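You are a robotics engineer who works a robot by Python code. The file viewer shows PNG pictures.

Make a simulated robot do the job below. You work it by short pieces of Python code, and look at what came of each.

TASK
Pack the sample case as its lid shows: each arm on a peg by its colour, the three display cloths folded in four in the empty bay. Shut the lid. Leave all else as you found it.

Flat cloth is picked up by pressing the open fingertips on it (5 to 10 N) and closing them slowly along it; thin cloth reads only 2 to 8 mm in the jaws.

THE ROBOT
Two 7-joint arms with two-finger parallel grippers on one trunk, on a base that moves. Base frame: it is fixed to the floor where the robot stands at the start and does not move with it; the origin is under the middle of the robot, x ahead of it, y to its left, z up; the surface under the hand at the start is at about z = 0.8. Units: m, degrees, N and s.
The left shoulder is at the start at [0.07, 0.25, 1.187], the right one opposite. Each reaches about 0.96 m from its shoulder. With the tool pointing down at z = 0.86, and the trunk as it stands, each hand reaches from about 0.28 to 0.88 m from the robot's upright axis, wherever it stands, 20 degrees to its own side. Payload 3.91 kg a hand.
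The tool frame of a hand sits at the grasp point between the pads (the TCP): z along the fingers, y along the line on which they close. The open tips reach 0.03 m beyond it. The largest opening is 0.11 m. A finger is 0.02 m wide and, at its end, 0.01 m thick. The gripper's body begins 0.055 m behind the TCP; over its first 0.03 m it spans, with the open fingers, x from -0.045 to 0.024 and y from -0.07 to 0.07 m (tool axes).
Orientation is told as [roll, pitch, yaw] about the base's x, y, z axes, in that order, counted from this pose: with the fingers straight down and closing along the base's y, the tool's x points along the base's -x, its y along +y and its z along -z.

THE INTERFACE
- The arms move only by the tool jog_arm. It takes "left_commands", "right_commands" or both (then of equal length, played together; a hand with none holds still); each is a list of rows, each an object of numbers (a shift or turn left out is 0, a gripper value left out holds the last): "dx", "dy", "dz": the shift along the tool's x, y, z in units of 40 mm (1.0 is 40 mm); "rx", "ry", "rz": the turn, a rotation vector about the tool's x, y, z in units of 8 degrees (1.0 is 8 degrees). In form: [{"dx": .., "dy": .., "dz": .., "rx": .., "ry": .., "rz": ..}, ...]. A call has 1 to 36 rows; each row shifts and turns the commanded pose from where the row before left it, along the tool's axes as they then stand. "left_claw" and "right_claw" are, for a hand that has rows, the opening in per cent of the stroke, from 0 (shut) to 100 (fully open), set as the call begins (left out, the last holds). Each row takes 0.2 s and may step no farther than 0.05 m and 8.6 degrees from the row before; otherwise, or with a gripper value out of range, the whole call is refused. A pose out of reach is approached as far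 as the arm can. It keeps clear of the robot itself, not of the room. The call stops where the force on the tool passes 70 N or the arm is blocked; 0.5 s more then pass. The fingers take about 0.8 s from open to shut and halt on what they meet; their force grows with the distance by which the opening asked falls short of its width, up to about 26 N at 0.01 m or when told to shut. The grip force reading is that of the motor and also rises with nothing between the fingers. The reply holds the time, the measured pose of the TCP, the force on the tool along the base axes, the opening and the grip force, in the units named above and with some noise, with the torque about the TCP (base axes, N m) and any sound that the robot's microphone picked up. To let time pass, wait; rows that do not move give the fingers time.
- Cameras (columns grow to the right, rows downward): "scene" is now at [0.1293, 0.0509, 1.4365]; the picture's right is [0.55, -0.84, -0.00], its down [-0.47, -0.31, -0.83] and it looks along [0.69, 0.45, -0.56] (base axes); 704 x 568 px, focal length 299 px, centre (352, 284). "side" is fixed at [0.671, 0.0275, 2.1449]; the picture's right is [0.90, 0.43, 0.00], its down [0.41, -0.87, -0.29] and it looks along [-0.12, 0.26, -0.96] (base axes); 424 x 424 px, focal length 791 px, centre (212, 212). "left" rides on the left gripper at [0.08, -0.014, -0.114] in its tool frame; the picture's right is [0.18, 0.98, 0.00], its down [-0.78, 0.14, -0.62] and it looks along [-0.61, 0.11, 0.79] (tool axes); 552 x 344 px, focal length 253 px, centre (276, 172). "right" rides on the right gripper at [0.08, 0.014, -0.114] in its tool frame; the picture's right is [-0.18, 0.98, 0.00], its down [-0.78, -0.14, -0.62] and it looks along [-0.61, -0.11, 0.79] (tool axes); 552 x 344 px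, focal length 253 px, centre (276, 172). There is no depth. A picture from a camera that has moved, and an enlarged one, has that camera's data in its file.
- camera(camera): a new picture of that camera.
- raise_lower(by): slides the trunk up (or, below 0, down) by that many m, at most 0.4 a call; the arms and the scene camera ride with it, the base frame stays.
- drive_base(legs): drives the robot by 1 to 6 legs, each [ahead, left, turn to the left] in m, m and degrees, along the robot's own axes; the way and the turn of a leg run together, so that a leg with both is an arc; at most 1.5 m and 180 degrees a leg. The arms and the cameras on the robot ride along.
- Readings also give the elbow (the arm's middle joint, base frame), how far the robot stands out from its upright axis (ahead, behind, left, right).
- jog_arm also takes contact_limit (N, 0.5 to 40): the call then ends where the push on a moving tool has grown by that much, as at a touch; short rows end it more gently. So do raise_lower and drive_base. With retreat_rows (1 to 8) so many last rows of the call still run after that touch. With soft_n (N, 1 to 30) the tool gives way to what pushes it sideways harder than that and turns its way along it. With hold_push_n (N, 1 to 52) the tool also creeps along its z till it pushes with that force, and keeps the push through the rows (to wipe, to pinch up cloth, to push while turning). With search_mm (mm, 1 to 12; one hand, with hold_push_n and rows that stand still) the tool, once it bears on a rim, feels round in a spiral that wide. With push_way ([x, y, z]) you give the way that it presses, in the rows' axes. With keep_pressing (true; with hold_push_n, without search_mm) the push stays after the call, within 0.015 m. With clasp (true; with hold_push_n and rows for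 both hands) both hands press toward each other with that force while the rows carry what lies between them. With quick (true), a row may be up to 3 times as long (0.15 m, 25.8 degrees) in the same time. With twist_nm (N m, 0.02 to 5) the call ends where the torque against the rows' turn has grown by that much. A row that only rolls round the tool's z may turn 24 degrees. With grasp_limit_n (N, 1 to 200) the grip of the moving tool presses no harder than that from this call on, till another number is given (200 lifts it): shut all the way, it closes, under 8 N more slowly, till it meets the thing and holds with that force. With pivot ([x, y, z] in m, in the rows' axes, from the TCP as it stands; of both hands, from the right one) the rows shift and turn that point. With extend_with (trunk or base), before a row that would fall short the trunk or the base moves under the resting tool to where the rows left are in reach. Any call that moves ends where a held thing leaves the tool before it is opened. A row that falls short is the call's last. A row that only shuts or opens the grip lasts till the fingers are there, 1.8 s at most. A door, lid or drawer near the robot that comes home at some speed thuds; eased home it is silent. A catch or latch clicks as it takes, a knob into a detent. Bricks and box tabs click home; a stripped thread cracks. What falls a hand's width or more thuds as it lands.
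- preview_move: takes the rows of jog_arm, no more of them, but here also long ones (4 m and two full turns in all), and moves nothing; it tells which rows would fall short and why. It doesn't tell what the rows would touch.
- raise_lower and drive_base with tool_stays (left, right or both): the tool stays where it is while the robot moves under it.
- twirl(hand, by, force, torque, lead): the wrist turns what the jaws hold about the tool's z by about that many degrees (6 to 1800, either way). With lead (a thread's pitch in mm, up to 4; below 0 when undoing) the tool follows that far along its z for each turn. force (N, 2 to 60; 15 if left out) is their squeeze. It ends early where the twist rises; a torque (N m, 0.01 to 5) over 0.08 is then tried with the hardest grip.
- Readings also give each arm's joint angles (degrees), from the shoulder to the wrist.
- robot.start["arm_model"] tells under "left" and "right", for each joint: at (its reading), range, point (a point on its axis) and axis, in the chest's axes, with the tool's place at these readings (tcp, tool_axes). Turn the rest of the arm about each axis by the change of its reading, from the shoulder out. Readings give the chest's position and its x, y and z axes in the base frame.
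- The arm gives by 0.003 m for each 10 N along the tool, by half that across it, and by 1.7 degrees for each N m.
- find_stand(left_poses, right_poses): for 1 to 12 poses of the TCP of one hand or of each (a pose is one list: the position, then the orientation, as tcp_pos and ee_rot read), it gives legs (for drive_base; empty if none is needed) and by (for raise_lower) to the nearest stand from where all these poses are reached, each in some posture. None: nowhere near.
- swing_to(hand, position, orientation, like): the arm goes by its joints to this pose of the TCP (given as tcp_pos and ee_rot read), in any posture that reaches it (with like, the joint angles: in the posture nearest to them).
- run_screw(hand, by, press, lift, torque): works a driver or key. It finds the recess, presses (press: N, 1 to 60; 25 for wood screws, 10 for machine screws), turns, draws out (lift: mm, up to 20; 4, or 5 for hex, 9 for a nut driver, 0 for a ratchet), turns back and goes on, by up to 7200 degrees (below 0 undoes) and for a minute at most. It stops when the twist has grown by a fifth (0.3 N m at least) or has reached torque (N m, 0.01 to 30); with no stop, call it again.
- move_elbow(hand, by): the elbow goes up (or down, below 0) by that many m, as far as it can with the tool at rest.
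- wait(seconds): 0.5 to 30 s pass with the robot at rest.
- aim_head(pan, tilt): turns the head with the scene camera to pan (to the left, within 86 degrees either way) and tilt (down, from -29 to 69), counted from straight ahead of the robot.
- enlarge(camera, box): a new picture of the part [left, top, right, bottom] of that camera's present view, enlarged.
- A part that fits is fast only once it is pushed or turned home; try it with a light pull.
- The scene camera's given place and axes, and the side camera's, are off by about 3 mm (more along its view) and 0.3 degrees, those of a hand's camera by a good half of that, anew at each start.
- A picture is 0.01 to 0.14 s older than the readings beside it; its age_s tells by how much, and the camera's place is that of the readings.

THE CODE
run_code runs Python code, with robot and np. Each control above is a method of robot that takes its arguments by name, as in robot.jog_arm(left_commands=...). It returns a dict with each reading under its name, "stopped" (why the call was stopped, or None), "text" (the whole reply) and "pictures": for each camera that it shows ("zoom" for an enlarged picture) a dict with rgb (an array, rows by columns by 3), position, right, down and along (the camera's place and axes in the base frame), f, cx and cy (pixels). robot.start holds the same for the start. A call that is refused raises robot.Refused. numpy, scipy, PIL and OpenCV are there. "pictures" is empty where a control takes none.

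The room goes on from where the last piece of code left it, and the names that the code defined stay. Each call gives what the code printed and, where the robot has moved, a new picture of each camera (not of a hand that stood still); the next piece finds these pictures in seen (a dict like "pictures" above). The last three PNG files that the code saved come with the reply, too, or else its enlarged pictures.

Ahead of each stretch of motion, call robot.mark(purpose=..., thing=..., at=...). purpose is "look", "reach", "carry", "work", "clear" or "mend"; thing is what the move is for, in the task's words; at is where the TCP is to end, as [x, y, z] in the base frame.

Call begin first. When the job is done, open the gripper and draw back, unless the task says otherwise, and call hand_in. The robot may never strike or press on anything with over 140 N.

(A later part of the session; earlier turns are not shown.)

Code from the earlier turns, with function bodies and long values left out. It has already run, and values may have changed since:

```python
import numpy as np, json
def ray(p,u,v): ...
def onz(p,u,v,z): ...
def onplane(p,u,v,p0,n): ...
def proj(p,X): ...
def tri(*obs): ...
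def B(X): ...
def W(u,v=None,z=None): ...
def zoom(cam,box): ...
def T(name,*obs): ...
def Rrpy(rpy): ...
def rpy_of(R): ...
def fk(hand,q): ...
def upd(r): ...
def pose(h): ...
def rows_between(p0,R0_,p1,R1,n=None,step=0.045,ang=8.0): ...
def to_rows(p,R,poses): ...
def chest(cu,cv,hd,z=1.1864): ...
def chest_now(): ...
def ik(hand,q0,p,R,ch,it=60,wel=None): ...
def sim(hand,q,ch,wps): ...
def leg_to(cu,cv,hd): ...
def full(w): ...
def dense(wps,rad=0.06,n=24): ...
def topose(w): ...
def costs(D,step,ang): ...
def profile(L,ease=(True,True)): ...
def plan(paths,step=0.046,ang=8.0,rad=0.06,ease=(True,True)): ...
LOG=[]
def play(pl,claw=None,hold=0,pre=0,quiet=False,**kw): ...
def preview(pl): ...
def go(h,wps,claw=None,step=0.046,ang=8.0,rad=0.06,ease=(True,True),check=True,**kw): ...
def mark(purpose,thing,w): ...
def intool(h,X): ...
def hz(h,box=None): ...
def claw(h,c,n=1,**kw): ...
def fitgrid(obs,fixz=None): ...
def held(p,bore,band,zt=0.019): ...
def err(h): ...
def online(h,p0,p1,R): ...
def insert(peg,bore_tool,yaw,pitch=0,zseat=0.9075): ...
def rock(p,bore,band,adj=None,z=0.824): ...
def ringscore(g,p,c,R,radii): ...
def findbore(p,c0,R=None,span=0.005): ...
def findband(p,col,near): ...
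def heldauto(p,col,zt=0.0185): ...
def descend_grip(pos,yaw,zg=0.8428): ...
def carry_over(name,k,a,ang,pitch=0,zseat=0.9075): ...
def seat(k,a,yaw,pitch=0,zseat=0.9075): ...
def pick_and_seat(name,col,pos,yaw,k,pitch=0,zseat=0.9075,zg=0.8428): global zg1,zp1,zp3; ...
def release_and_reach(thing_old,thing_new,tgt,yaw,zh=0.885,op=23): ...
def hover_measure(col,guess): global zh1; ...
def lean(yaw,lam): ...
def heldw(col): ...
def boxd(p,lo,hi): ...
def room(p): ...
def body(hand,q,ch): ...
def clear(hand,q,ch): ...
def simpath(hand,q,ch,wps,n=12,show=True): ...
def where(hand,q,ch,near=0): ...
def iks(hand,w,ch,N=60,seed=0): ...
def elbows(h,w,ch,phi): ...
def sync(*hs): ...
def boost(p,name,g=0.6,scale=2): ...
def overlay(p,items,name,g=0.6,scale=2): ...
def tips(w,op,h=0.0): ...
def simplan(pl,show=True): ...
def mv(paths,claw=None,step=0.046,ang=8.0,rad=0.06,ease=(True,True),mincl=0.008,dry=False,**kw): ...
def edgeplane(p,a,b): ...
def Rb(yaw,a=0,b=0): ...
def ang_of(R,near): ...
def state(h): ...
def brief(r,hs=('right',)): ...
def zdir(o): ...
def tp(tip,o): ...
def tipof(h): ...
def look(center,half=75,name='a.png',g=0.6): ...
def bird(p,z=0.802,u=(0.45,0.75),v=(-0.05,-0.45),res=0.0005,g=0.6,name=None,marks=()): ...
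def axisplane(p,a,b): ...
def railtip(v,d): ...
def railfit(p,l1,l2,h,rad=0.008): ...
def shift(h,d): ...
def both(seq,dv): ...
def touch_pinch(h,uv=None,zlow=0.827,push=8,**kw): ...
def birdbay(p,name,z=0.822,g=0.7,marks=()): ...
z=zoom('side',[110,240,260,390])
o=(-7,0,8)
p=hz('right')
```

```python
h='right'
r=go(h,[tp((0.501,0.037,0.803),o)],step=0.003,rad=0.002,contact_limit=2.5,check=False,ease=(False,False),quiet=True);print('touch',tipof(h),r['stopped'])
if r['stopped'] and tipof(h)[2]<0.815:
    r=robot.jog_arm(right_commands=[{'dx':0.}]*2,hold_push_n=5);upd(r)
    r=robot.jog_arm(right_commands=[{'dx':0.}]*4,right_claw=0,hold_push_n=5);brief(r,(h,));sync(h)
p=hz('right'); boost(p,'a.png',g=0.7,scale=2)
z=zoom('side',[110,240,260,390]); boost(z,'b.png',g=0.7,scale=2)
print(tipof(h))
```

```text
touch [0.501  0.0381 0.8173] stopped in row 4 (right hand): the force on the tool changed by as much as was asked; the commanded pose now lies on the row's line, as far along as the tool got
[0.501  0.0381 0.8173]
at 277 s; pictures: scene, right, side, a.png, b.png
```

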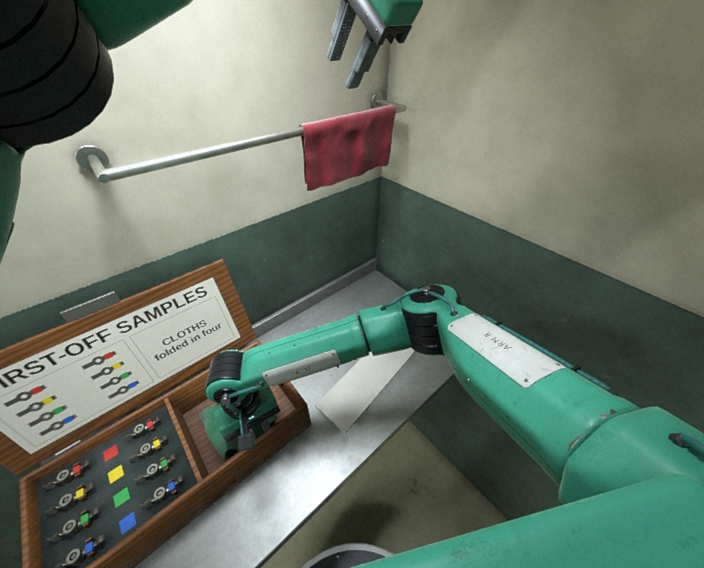

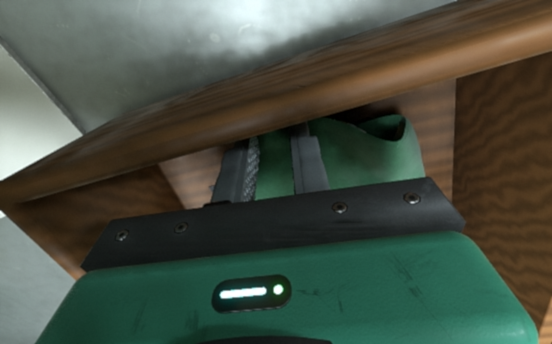

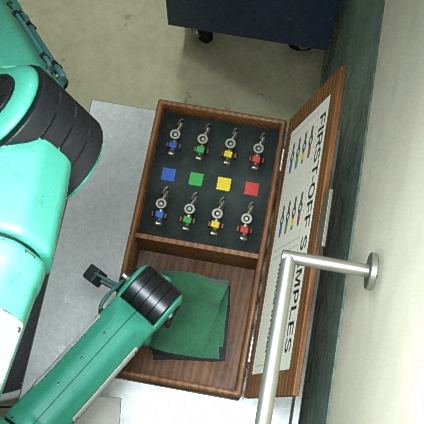

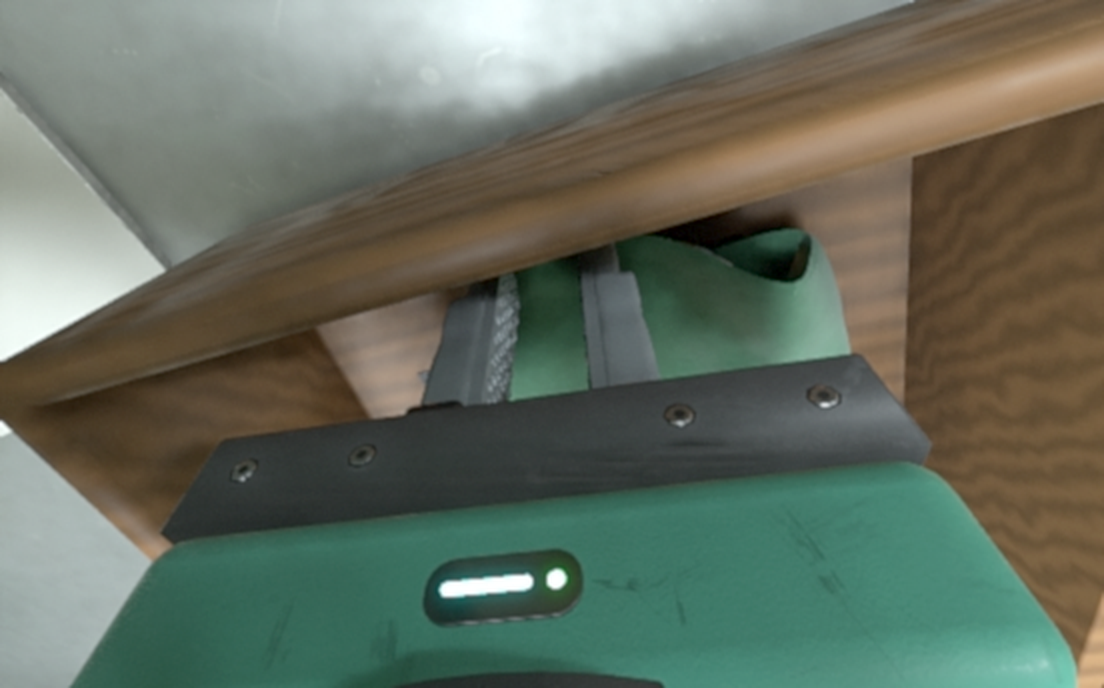

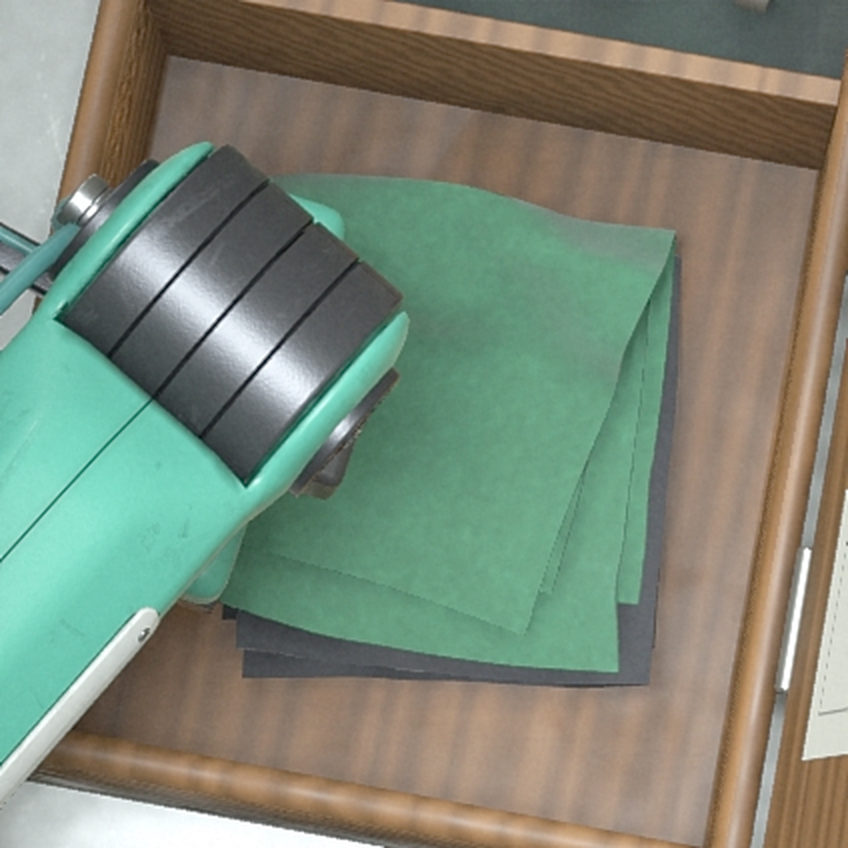

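```python
print(LOG[-2]); print(LOG[-1])
look((0.49,0.03,0.88),half=45,name='a.png')
P,R=pose('right')
for x in (0.024,):
    for y in (-0.07,0,0.07):
        print(B(P+R@np.array([x,y,-0.055])))
```

```text
t: 276.0
left_tcp_pos: [0.6287, -0.1244, 1.4695]
left_ee_rot: [35.8, 0.0, -75.2]
left_wrist_force: [-0.7, 0.5, -0.5]
left_torque: [-0.04, -0.11, -0.06]
left_grip_width: 0.0395
left_grip_force: 0.1
left_joint angles: [128.1, -14.1, -95.1, 45.4, 89.9, -103.0, -8.0]
left_elbow: [0.417, 0.19, 1.5171]
right_tcp_pos: [0.4792, 0.1645, 0.8521]
right_ee_rot: [-0.8, 7.6, 7.6]
right_wrist_force: [0.6, 0.2, 0.1]
right_torque: [-0.04, 0.08, 0.02]
right_grip_width: 0.0217
right_grip_force: 0.1
right_joint angles: [68.4, -0.9, -102.0, 84.8, -104.3, 80.9, -112.3]
right_elbow: [0.3978, -0.173, 1.1311]
right joints allow a turn about the tool's z of: [310.0, -60.0]
trunk travel left (down, up): [-0.717, 0.223]
robot x, y, heading: [0.0229, 0.1464, -13.6]
stands out: [0.69, 0.29, 0.32, 0.31]
chest position: [0.0289, 0.1468, 1.2816]
chest axes: [[0.9716, -0.2366, -0.0042], [0.2366, 0.9716, 0.0003], [0.004, -0.0013, 1.0]]
head pan, tilt: [-12.1, 42.0]
t: 277.3
left_tcp_pos: [0.6286, -0.1245, 1.4695]
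left_ee_rot: [35.8, 0.0, -75.2]
left_wrist_force: [-0.7, 0.5, -0.3]
left_torque: [-0.06, -0.1, -0.06]
left_grip_width: 0.0395
left_grip_force: 0.1
left_joint angles: [128.1, -14.1, -95.1, 45.4, 89.9, -103.0, -8.0]
left_elbow: [0.417, 0.19, 1.5171]
right_tcp_pos: [0.4788, 0.1649, 0.847]
right_ee_rot: [-0.8, 7.6, 7.7]
right_wrist_force: [0.2, 0.1, -0.1]
right_torque: [-0.03, 0.02, 0.01]
right_grip_width: 0.0217
right_grip_force: 0.1
right_joint angles: [68.1, -1.1, -102.3, 84.3, -104.6, 80.5, -112.5]
right_elbow: [0.3979, -0.172, 1.1289]
right joints allow a turn about the tool's z of: [310.0, -60.0]
trunk travel left (down, up): [-0.717, 0.223]
robot x, y, heading: [0.0229, 0.1464, -13.6]
stands out: [0.69, 0.29, 0.32, 0.31]
chest position: [0.0288, 0.1468, 1.2816]
chest axes: [[0.9716, -0.2366, -0.0041], [0.2366, 0.9716, 0.0003], [0.0039, -0.0013, 1.0]]
head pan, tilt: [-12.1, 42.0]
stopped in row 4 (right hand): the force on the tool changed by as much as was asked; the commanded pose now lies on the row's line, as far along as the tool got
[ 0.4803 -0.0287  0.9057]
[0.4887 0.0408 0.9047]
[0.4971 0.1103 0.9037]
at 277 s; pictures: a.png
```

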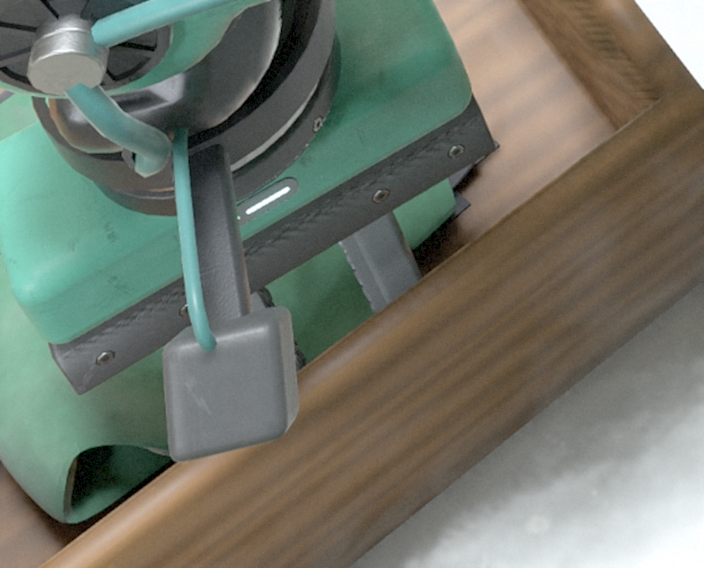

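```python
r=robot.jog_arm(right_commands=[{'dx':0.}]*3,hold_push_n=5);upd(r);print(tipof(h),r['right_wrist_force'])
r=robot.jog_arm(right_commands=[{'dx':0.}]*4,right_claw=0,hold_push_n=5);brief(r,(h,));sync(h)
p=hz('right'); boost(p,'a.png',g=0.7,scale=2)
z=zoom('side',[110,240,260,390]); boost(z,'b.png',g=0.7,scale=2)
print(tipof(h))
```

```text
[0.5006 0.0373 0.812 ] [0.6, 0.5, 1.9]
t 279.9 stopped None
right uvz [0.5046 0.0374 0.8406] ang [-6.9  0.1  7.6] F [-0.6 -0.2  5.4] w 0.0 gf 18.0 q [67.6, -1.1, -102.7, 83.7, -104.9, 79.9, -112.8] elb [ 0.339 -0.267  1.126]
[0.5006 0.0374 0.8109]
at 280 s; pictures: scene, right, side, a.png, b.png
```

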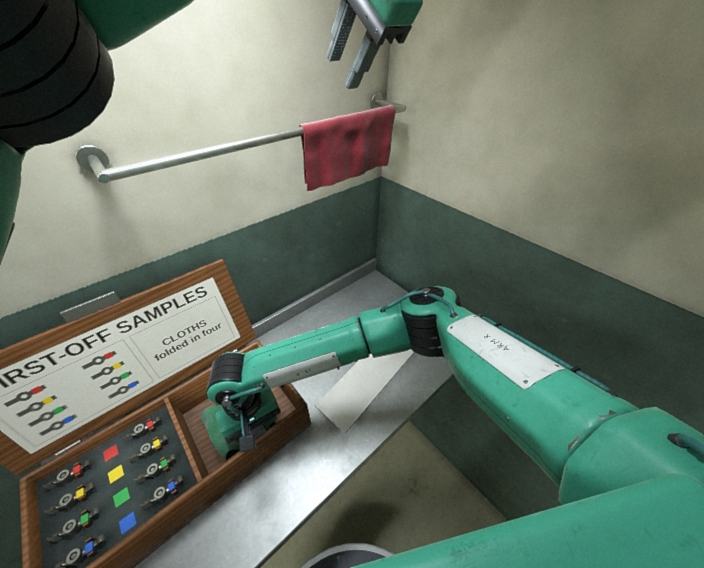

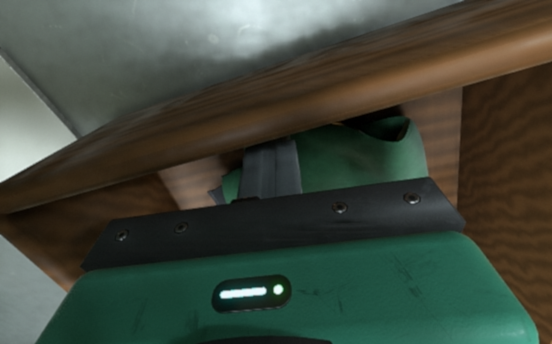

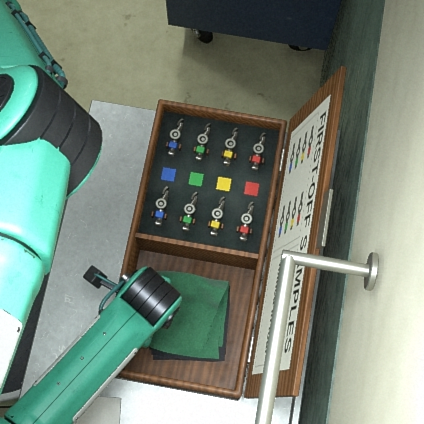

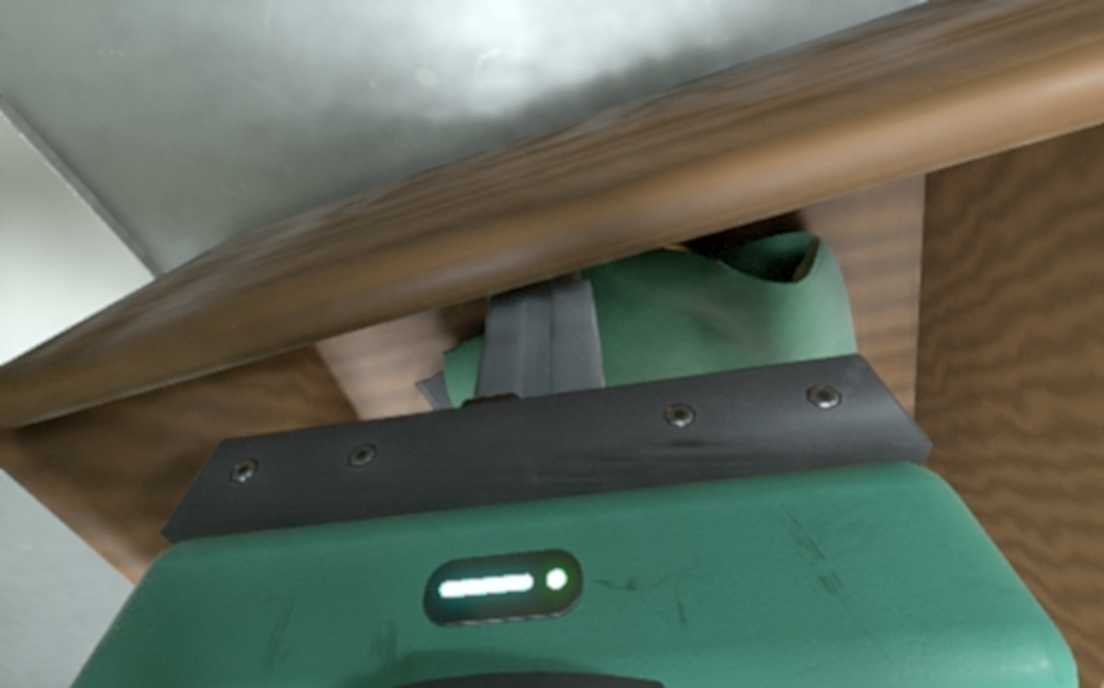

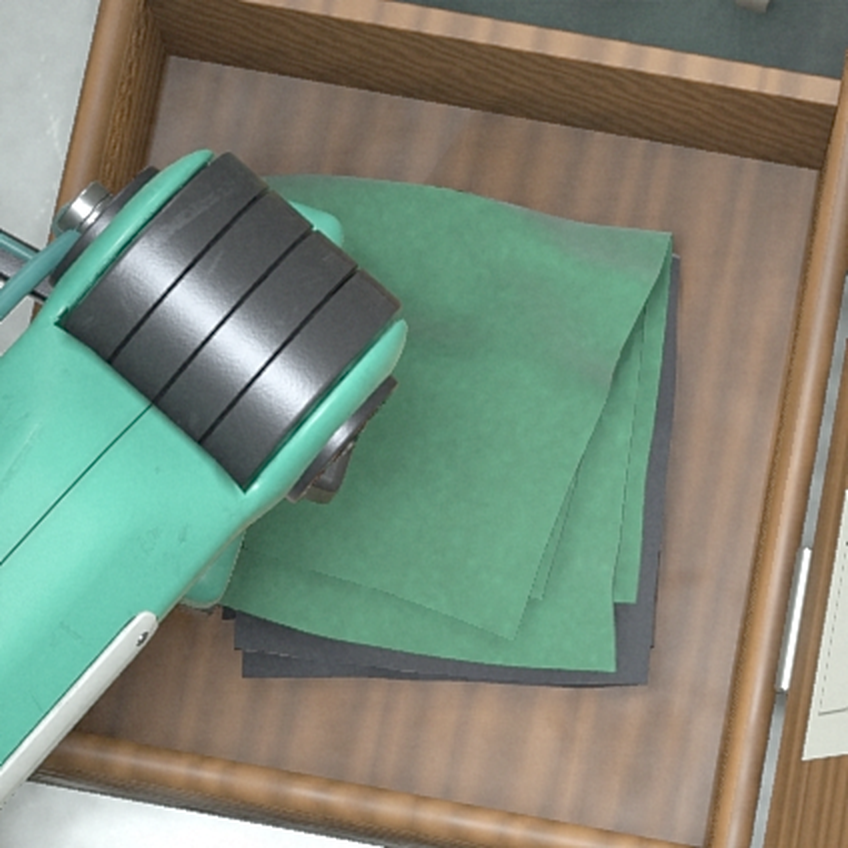

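```python
r=go(h,[tp((0.502,0.036,0.826),(-6,0,7)),tp((0.519,0.021,0.828),(1,0,2))],step=0.006,rad=0.006)
p=hz('right'); boost(p,'a.png',g=0.7,scale=2)
z=zoom('side',[110,240,260,390]); boost(z,'b.png',g=0.7,scale=2)
look((0.53,0.03,0.83),half=45,name='c.png')
print(tipof(h))
```

```text
right rows 8 err mm [ 0.6 -0.  -2.3] rot err [-0.1  0.2 -0.2]
t 281.7 stopped None
right uvz [0.5207 0.021  0.8557] ang [1.2 0.1 2.2] F [ 0.2 -0.1  0. ] w 0.0 gf 17.8 q [70.3, 1.1, -103.1, 86.8, -107.8, 77.3, -119.6] elb [ 0.339 -0.283  1.142]
[0.5195 0.021  0.8257]
at 282 s; pictures: scene, right, side, a.png, b.png, c.png
```

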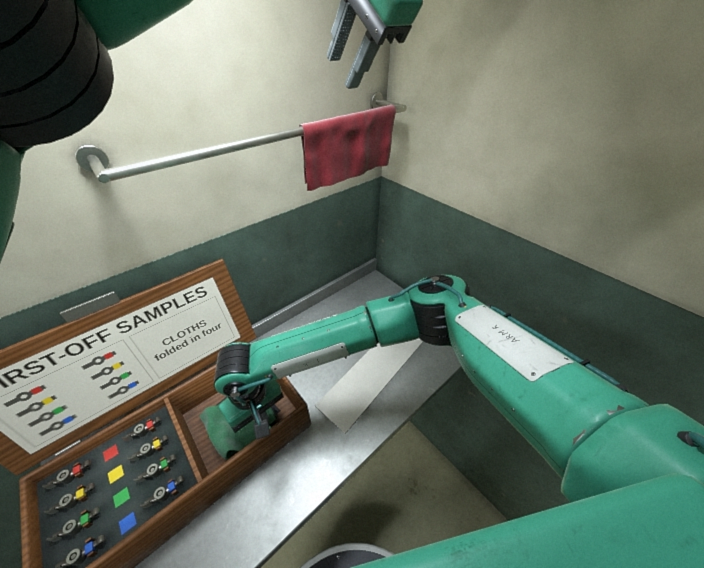

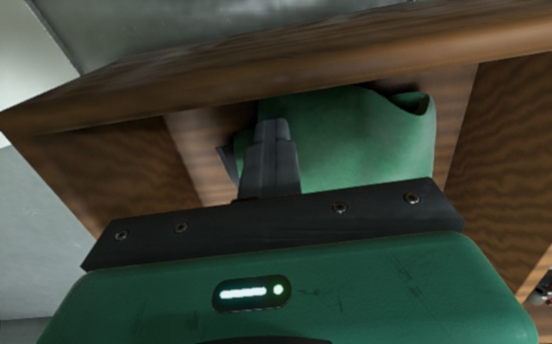

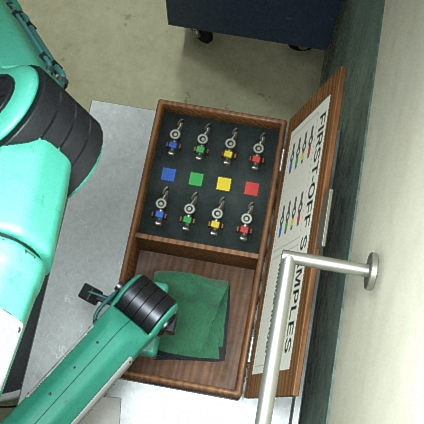

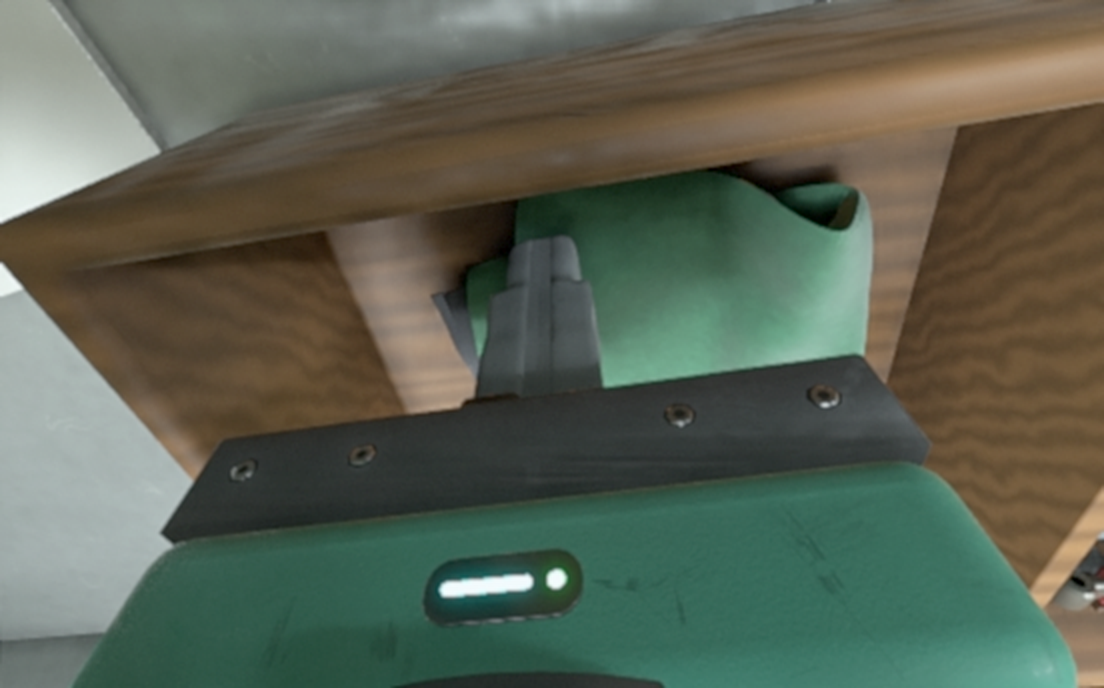

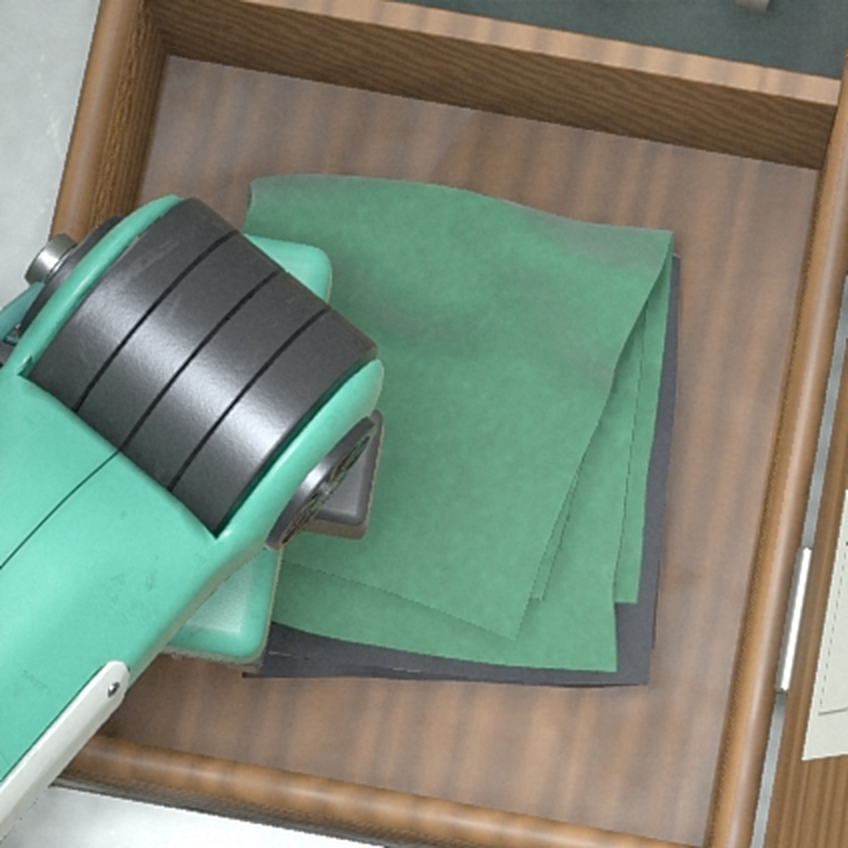

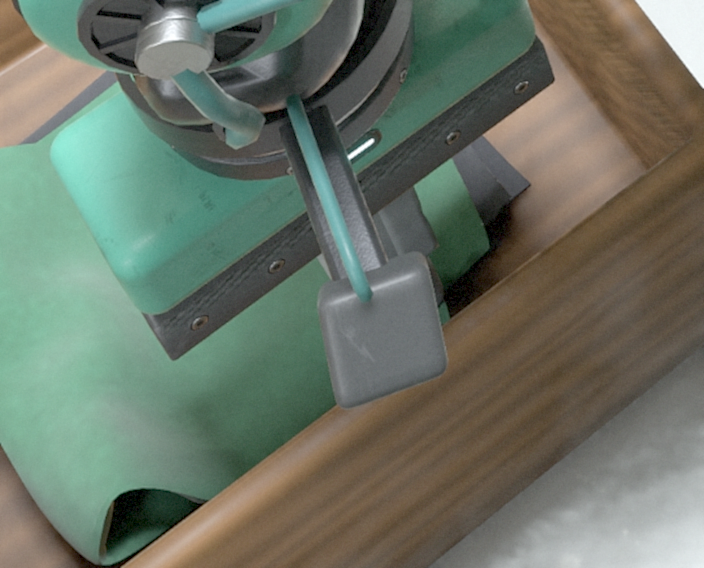

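```python
p=hz('right')
bird(p,z=0.814,u=(0.46,0.58),v=(0.14,-0.04),res=0.0002,g=0.55,name='a.png')
Sd=robot.camera(camera='scene')['pictures']['scene']
z=look((0.52,0.05,0.82),half=40,name='b.png')
bird(z,z=0.814,u=(0.46,0.58),v=(0.14,-0.04),res=0.0002,g=0.55,name='c.png')
```

```text
at 282 s; pictures: a.png, b.png, c.png
```

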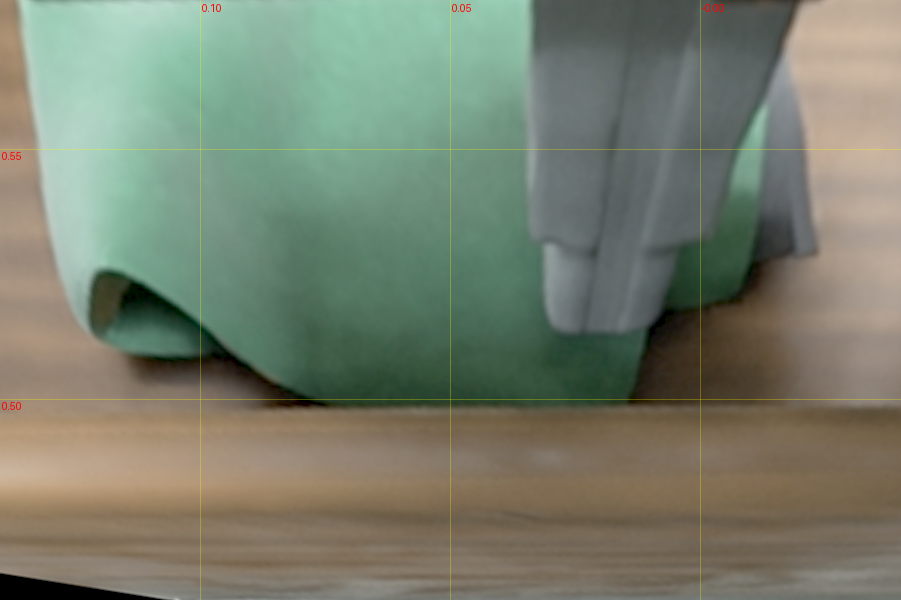

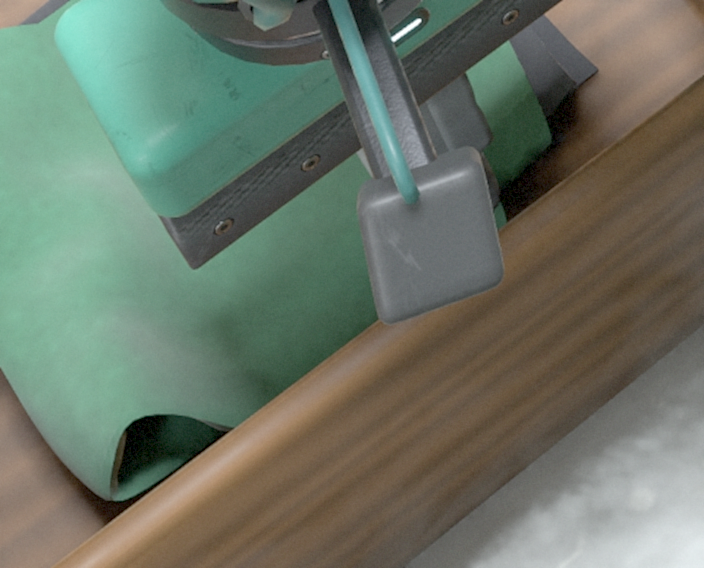

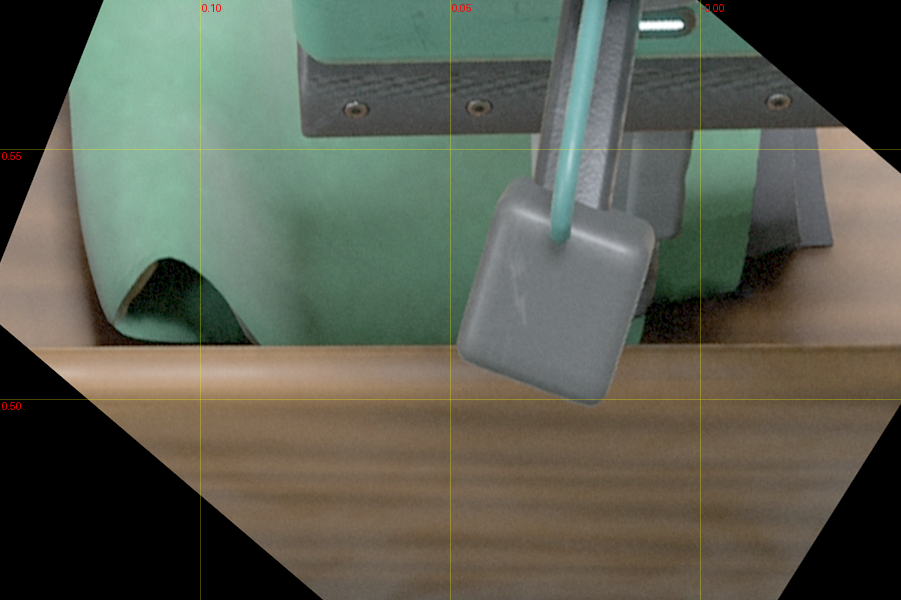

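```python
mark('mend','green display cloth',(0.514,0.016,0.842))
o=(-3,0,12)
r=go(h,[tp((0.490,0.036,0.829),o),tp((0.490,0.036,0.821),o),tp((0.4935,0.033,0.8125),o)],step=0.008,rad=0.006)
print(tipof(h))
z=zoom('side',[110,240,260,390]); boost(z,'a.png',g=0.7,scale=2)
if abs(r['right_wrist_force'][2])<9:
    r=go(h,[tp((0.507,0.017,0.8122),(2,0,11))],step=0.004,rad=0.006)
print(tipof(h))
z=zoom('side',[110,240,260,390]); boost(z,'b.png',g=0.7,scale=2)
p=hz('right'); boost(p,'c.png',g=0.7,scale=2)
```

```text
right rows 8 err mm [-0.2  0.7 -1.5] rot err [-0.1  0.2 -0.1]
t 283.6 stopped None
right uvz [0.4995 0.0337 0.8403] ang [-2.9  0.1 12.2] F [-0.2  0.1  3. ] w 0.0 gf 17.5 q [67.7, -1.5, -102.7, 81.7, -100.6, 81.9, -119.1] elb [ 0.341 -0.264  1.126]
[0.4931 0.0337 0.811 ]
right rows 7 err mm [ 0.4  0.3 -1.3] rot err [-0.1  0.4  0.3]
t 285.4 stopped None
right uvz [0.5131 0.0173 0.8403] ang [ 1.7  0.1 11.4] F [-0.7  0.3  2.1] w 0.0 gf 18.1 q [68.5, -0.7, -102.7, 80.2, -100.3, 81.3, -126.1] elb [ 0.34  -0.27   1.131]
[0.5071 0.0173 0.8109]
at 285 s; pictures: scene, right, side, a.png, b.png, c.png
```

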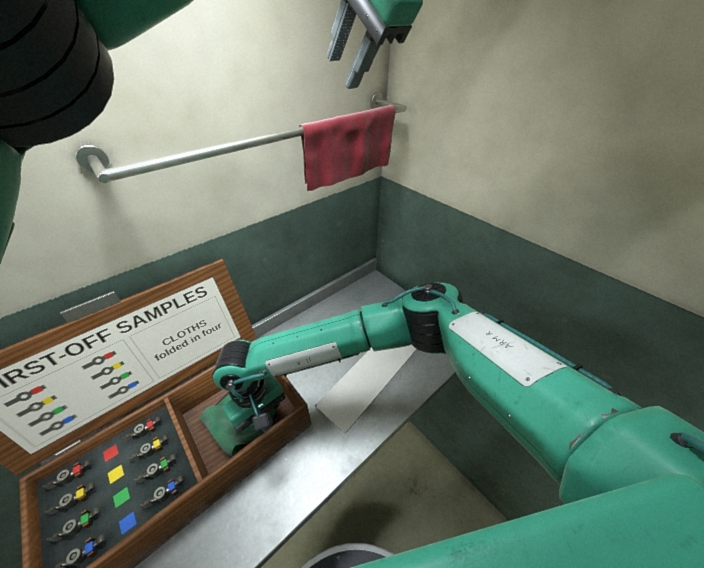

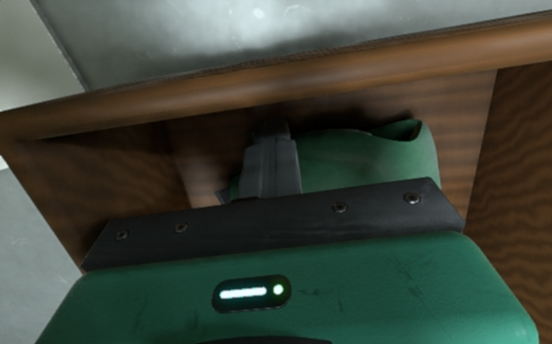

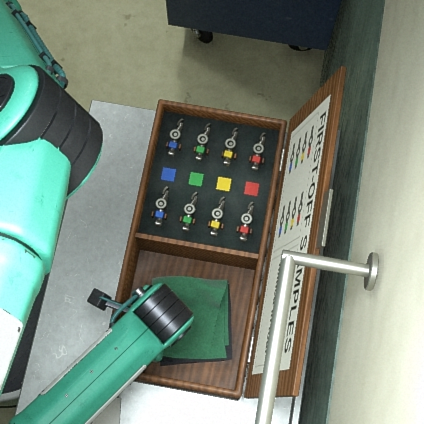

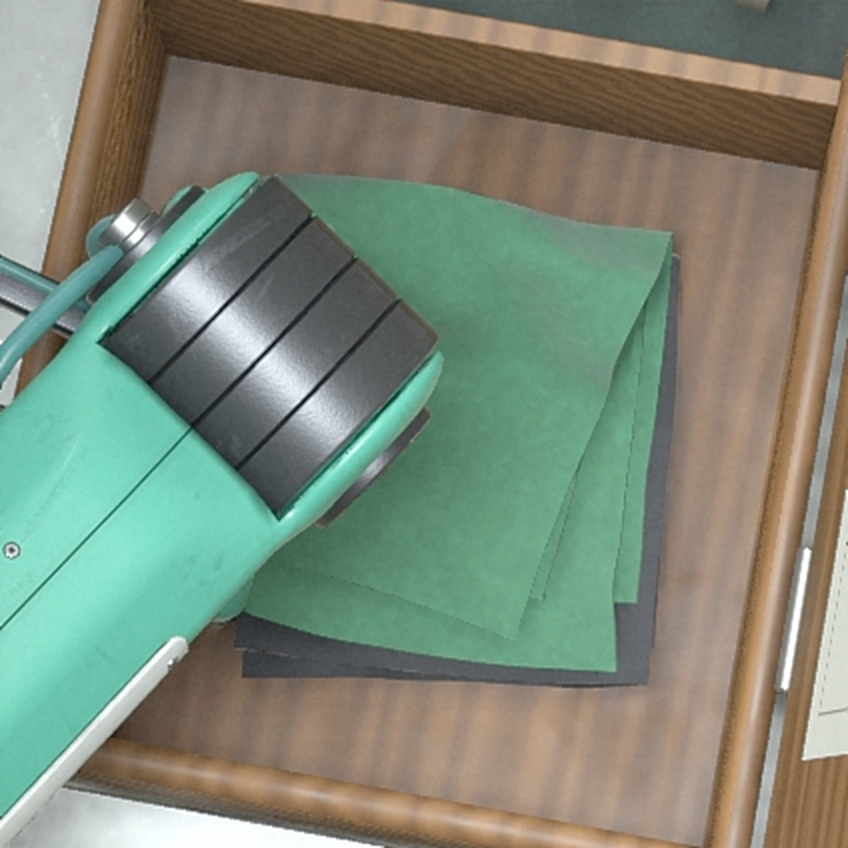

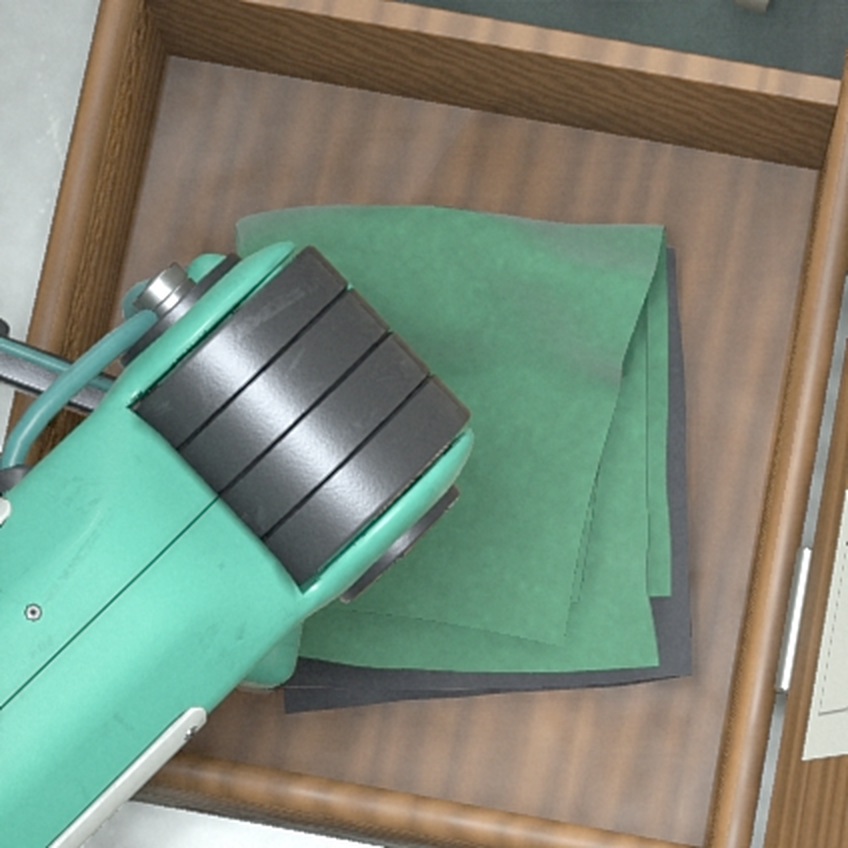

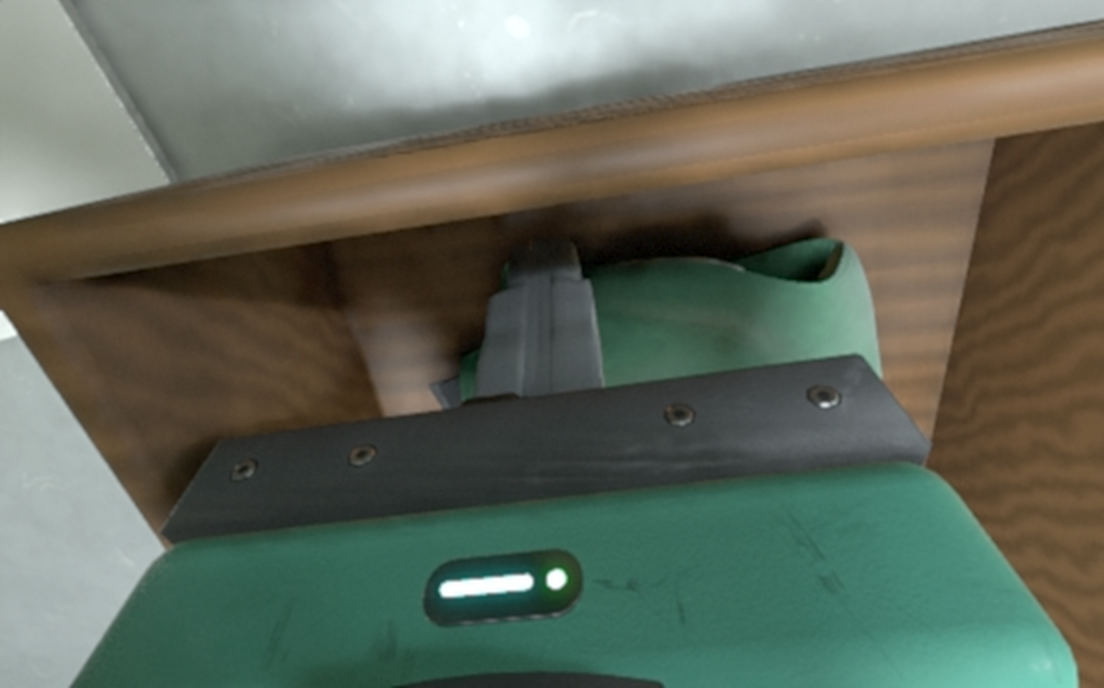

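```python
mark('mend','green display cloth',(0.492,0.024,0.841))
o=(0,0,7)
r=go(h,[tp((0.505,0.018,0.823),(1,0,10)),tp((0.4885,0.023,0.824),o),tp((0.4885,0.023,0.8125),o)],step=0.007,rad=0.005)
print(tipof(h))
z=zoom('side',[110,240,260,390]); boost(z,'a.png',g=0.7,scale=2)
p=hz('right'); boost(p,'b.png',g=0.6,scale=2)
bird(p,z=0.814,u=(0.46,0.58),v=(0.14,-0.04),res=0.0002,g=0.55,name='c.png')
```

```text
right rows 8 err mm [ 0.3  0.1 -1.5] rot err [0.1 0.2 0.1]
t 287.2 stopped None
right uvz [0.4925 0.0231 0.8408] ang [-0.1 -0.1  7.2] F [0.  0.1 0.2] w 0.0 gf 17.9 q [68.6, 1.4, -104.1, 87.4, -105.1, 78.9, -118.3] elb [ 0.335 -0.283  1.131]
[0.4887 0.023  0.811 ]
at 287 s; pictures: scene, right, side, a.png, b.png, c.png
```

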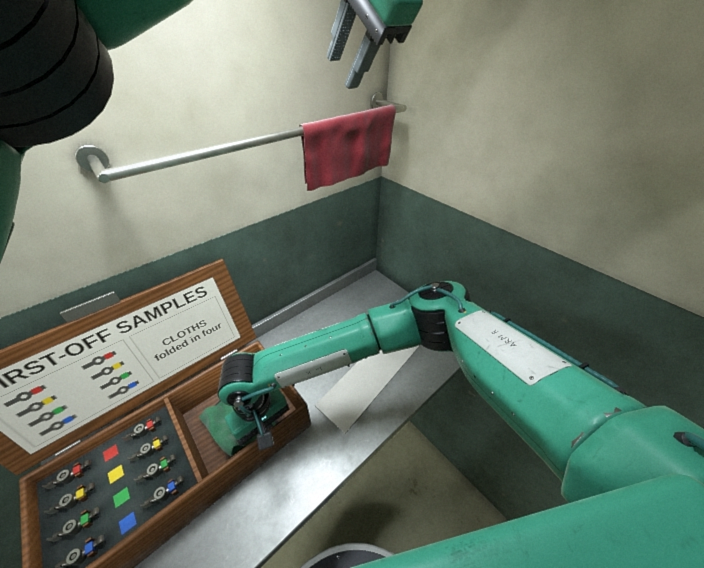

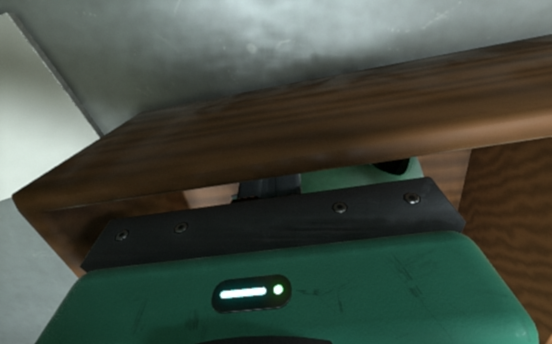

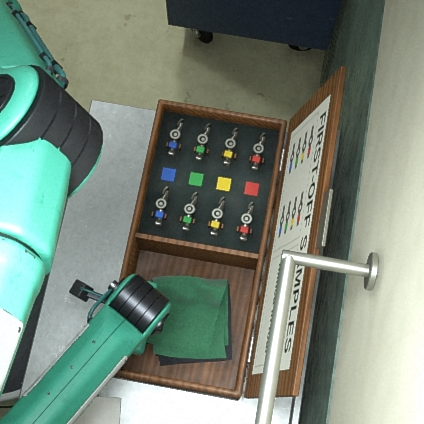

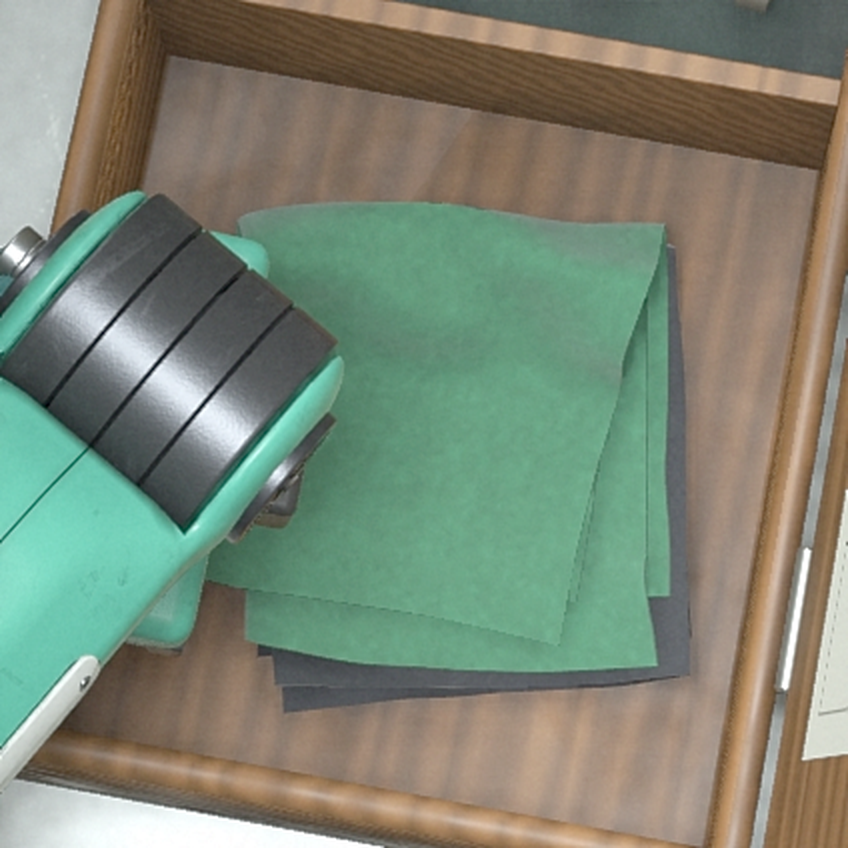

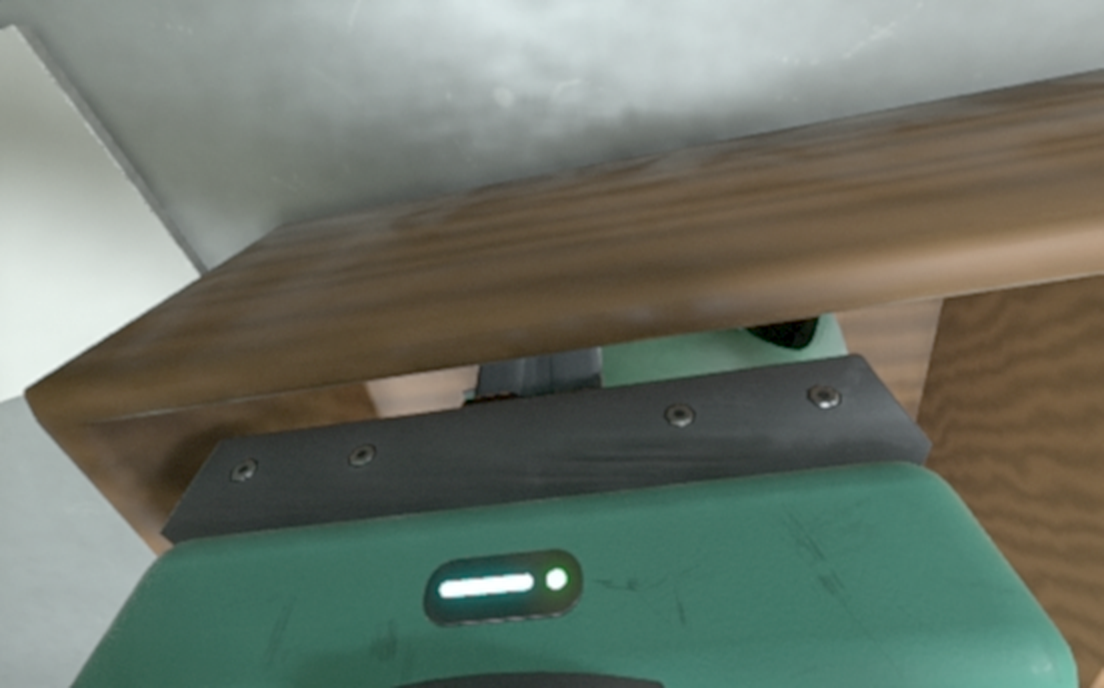

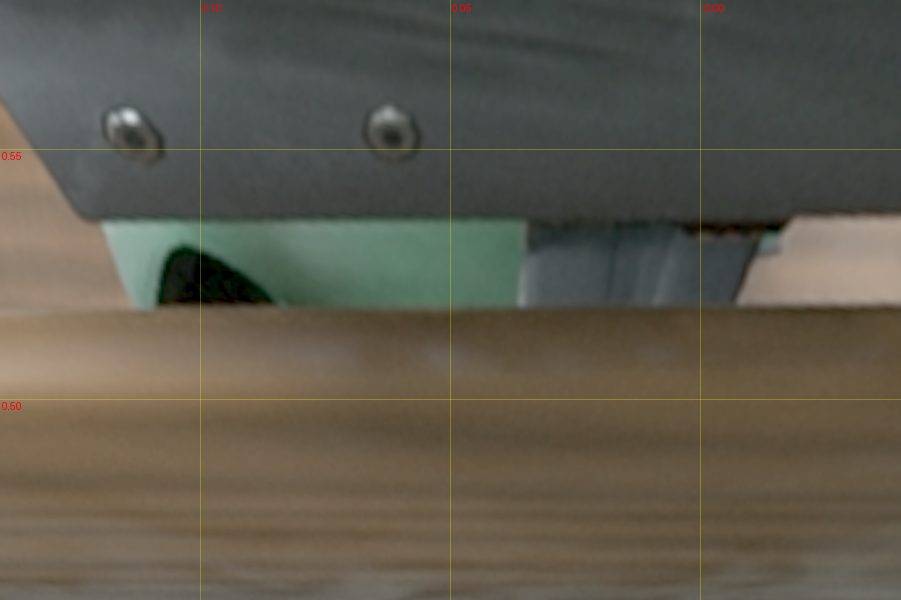

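```python
mark('mend','green display cloth',(0.525,0.0,0.841))
r=go(h,[tp((0.503,0.015,0.8125),(1,0,6))],step=0.004,rad=0.005)
print(tipof(h))
z=zoom('side',[110,240,260,390]); boost(z,'a.png',g=0.7,scale=2)
p=hz('right'); boost(p,'b.png',g=0.6,scale=2)
```

```text
right rows 6 err mm [ 0.4  0.5 -1.2] rot err [0.3 0.2 0. ]
t 288.7 stopped None
right uvz [0.5065 0.0155 0.8411] ang [ 1.  -0.3  6.2] F [-0.   0.2  0. ] w 0.0 gf 17.8 q [69.2, 1.3, -104.0, 85.6, -105.3, 78.3, -121.0] elb [ 0.336 -0.284  1.135]
[0.5033 0.0153 0.8113]
at 289 s; pictures: scene, right, side, a.png, b.png
```

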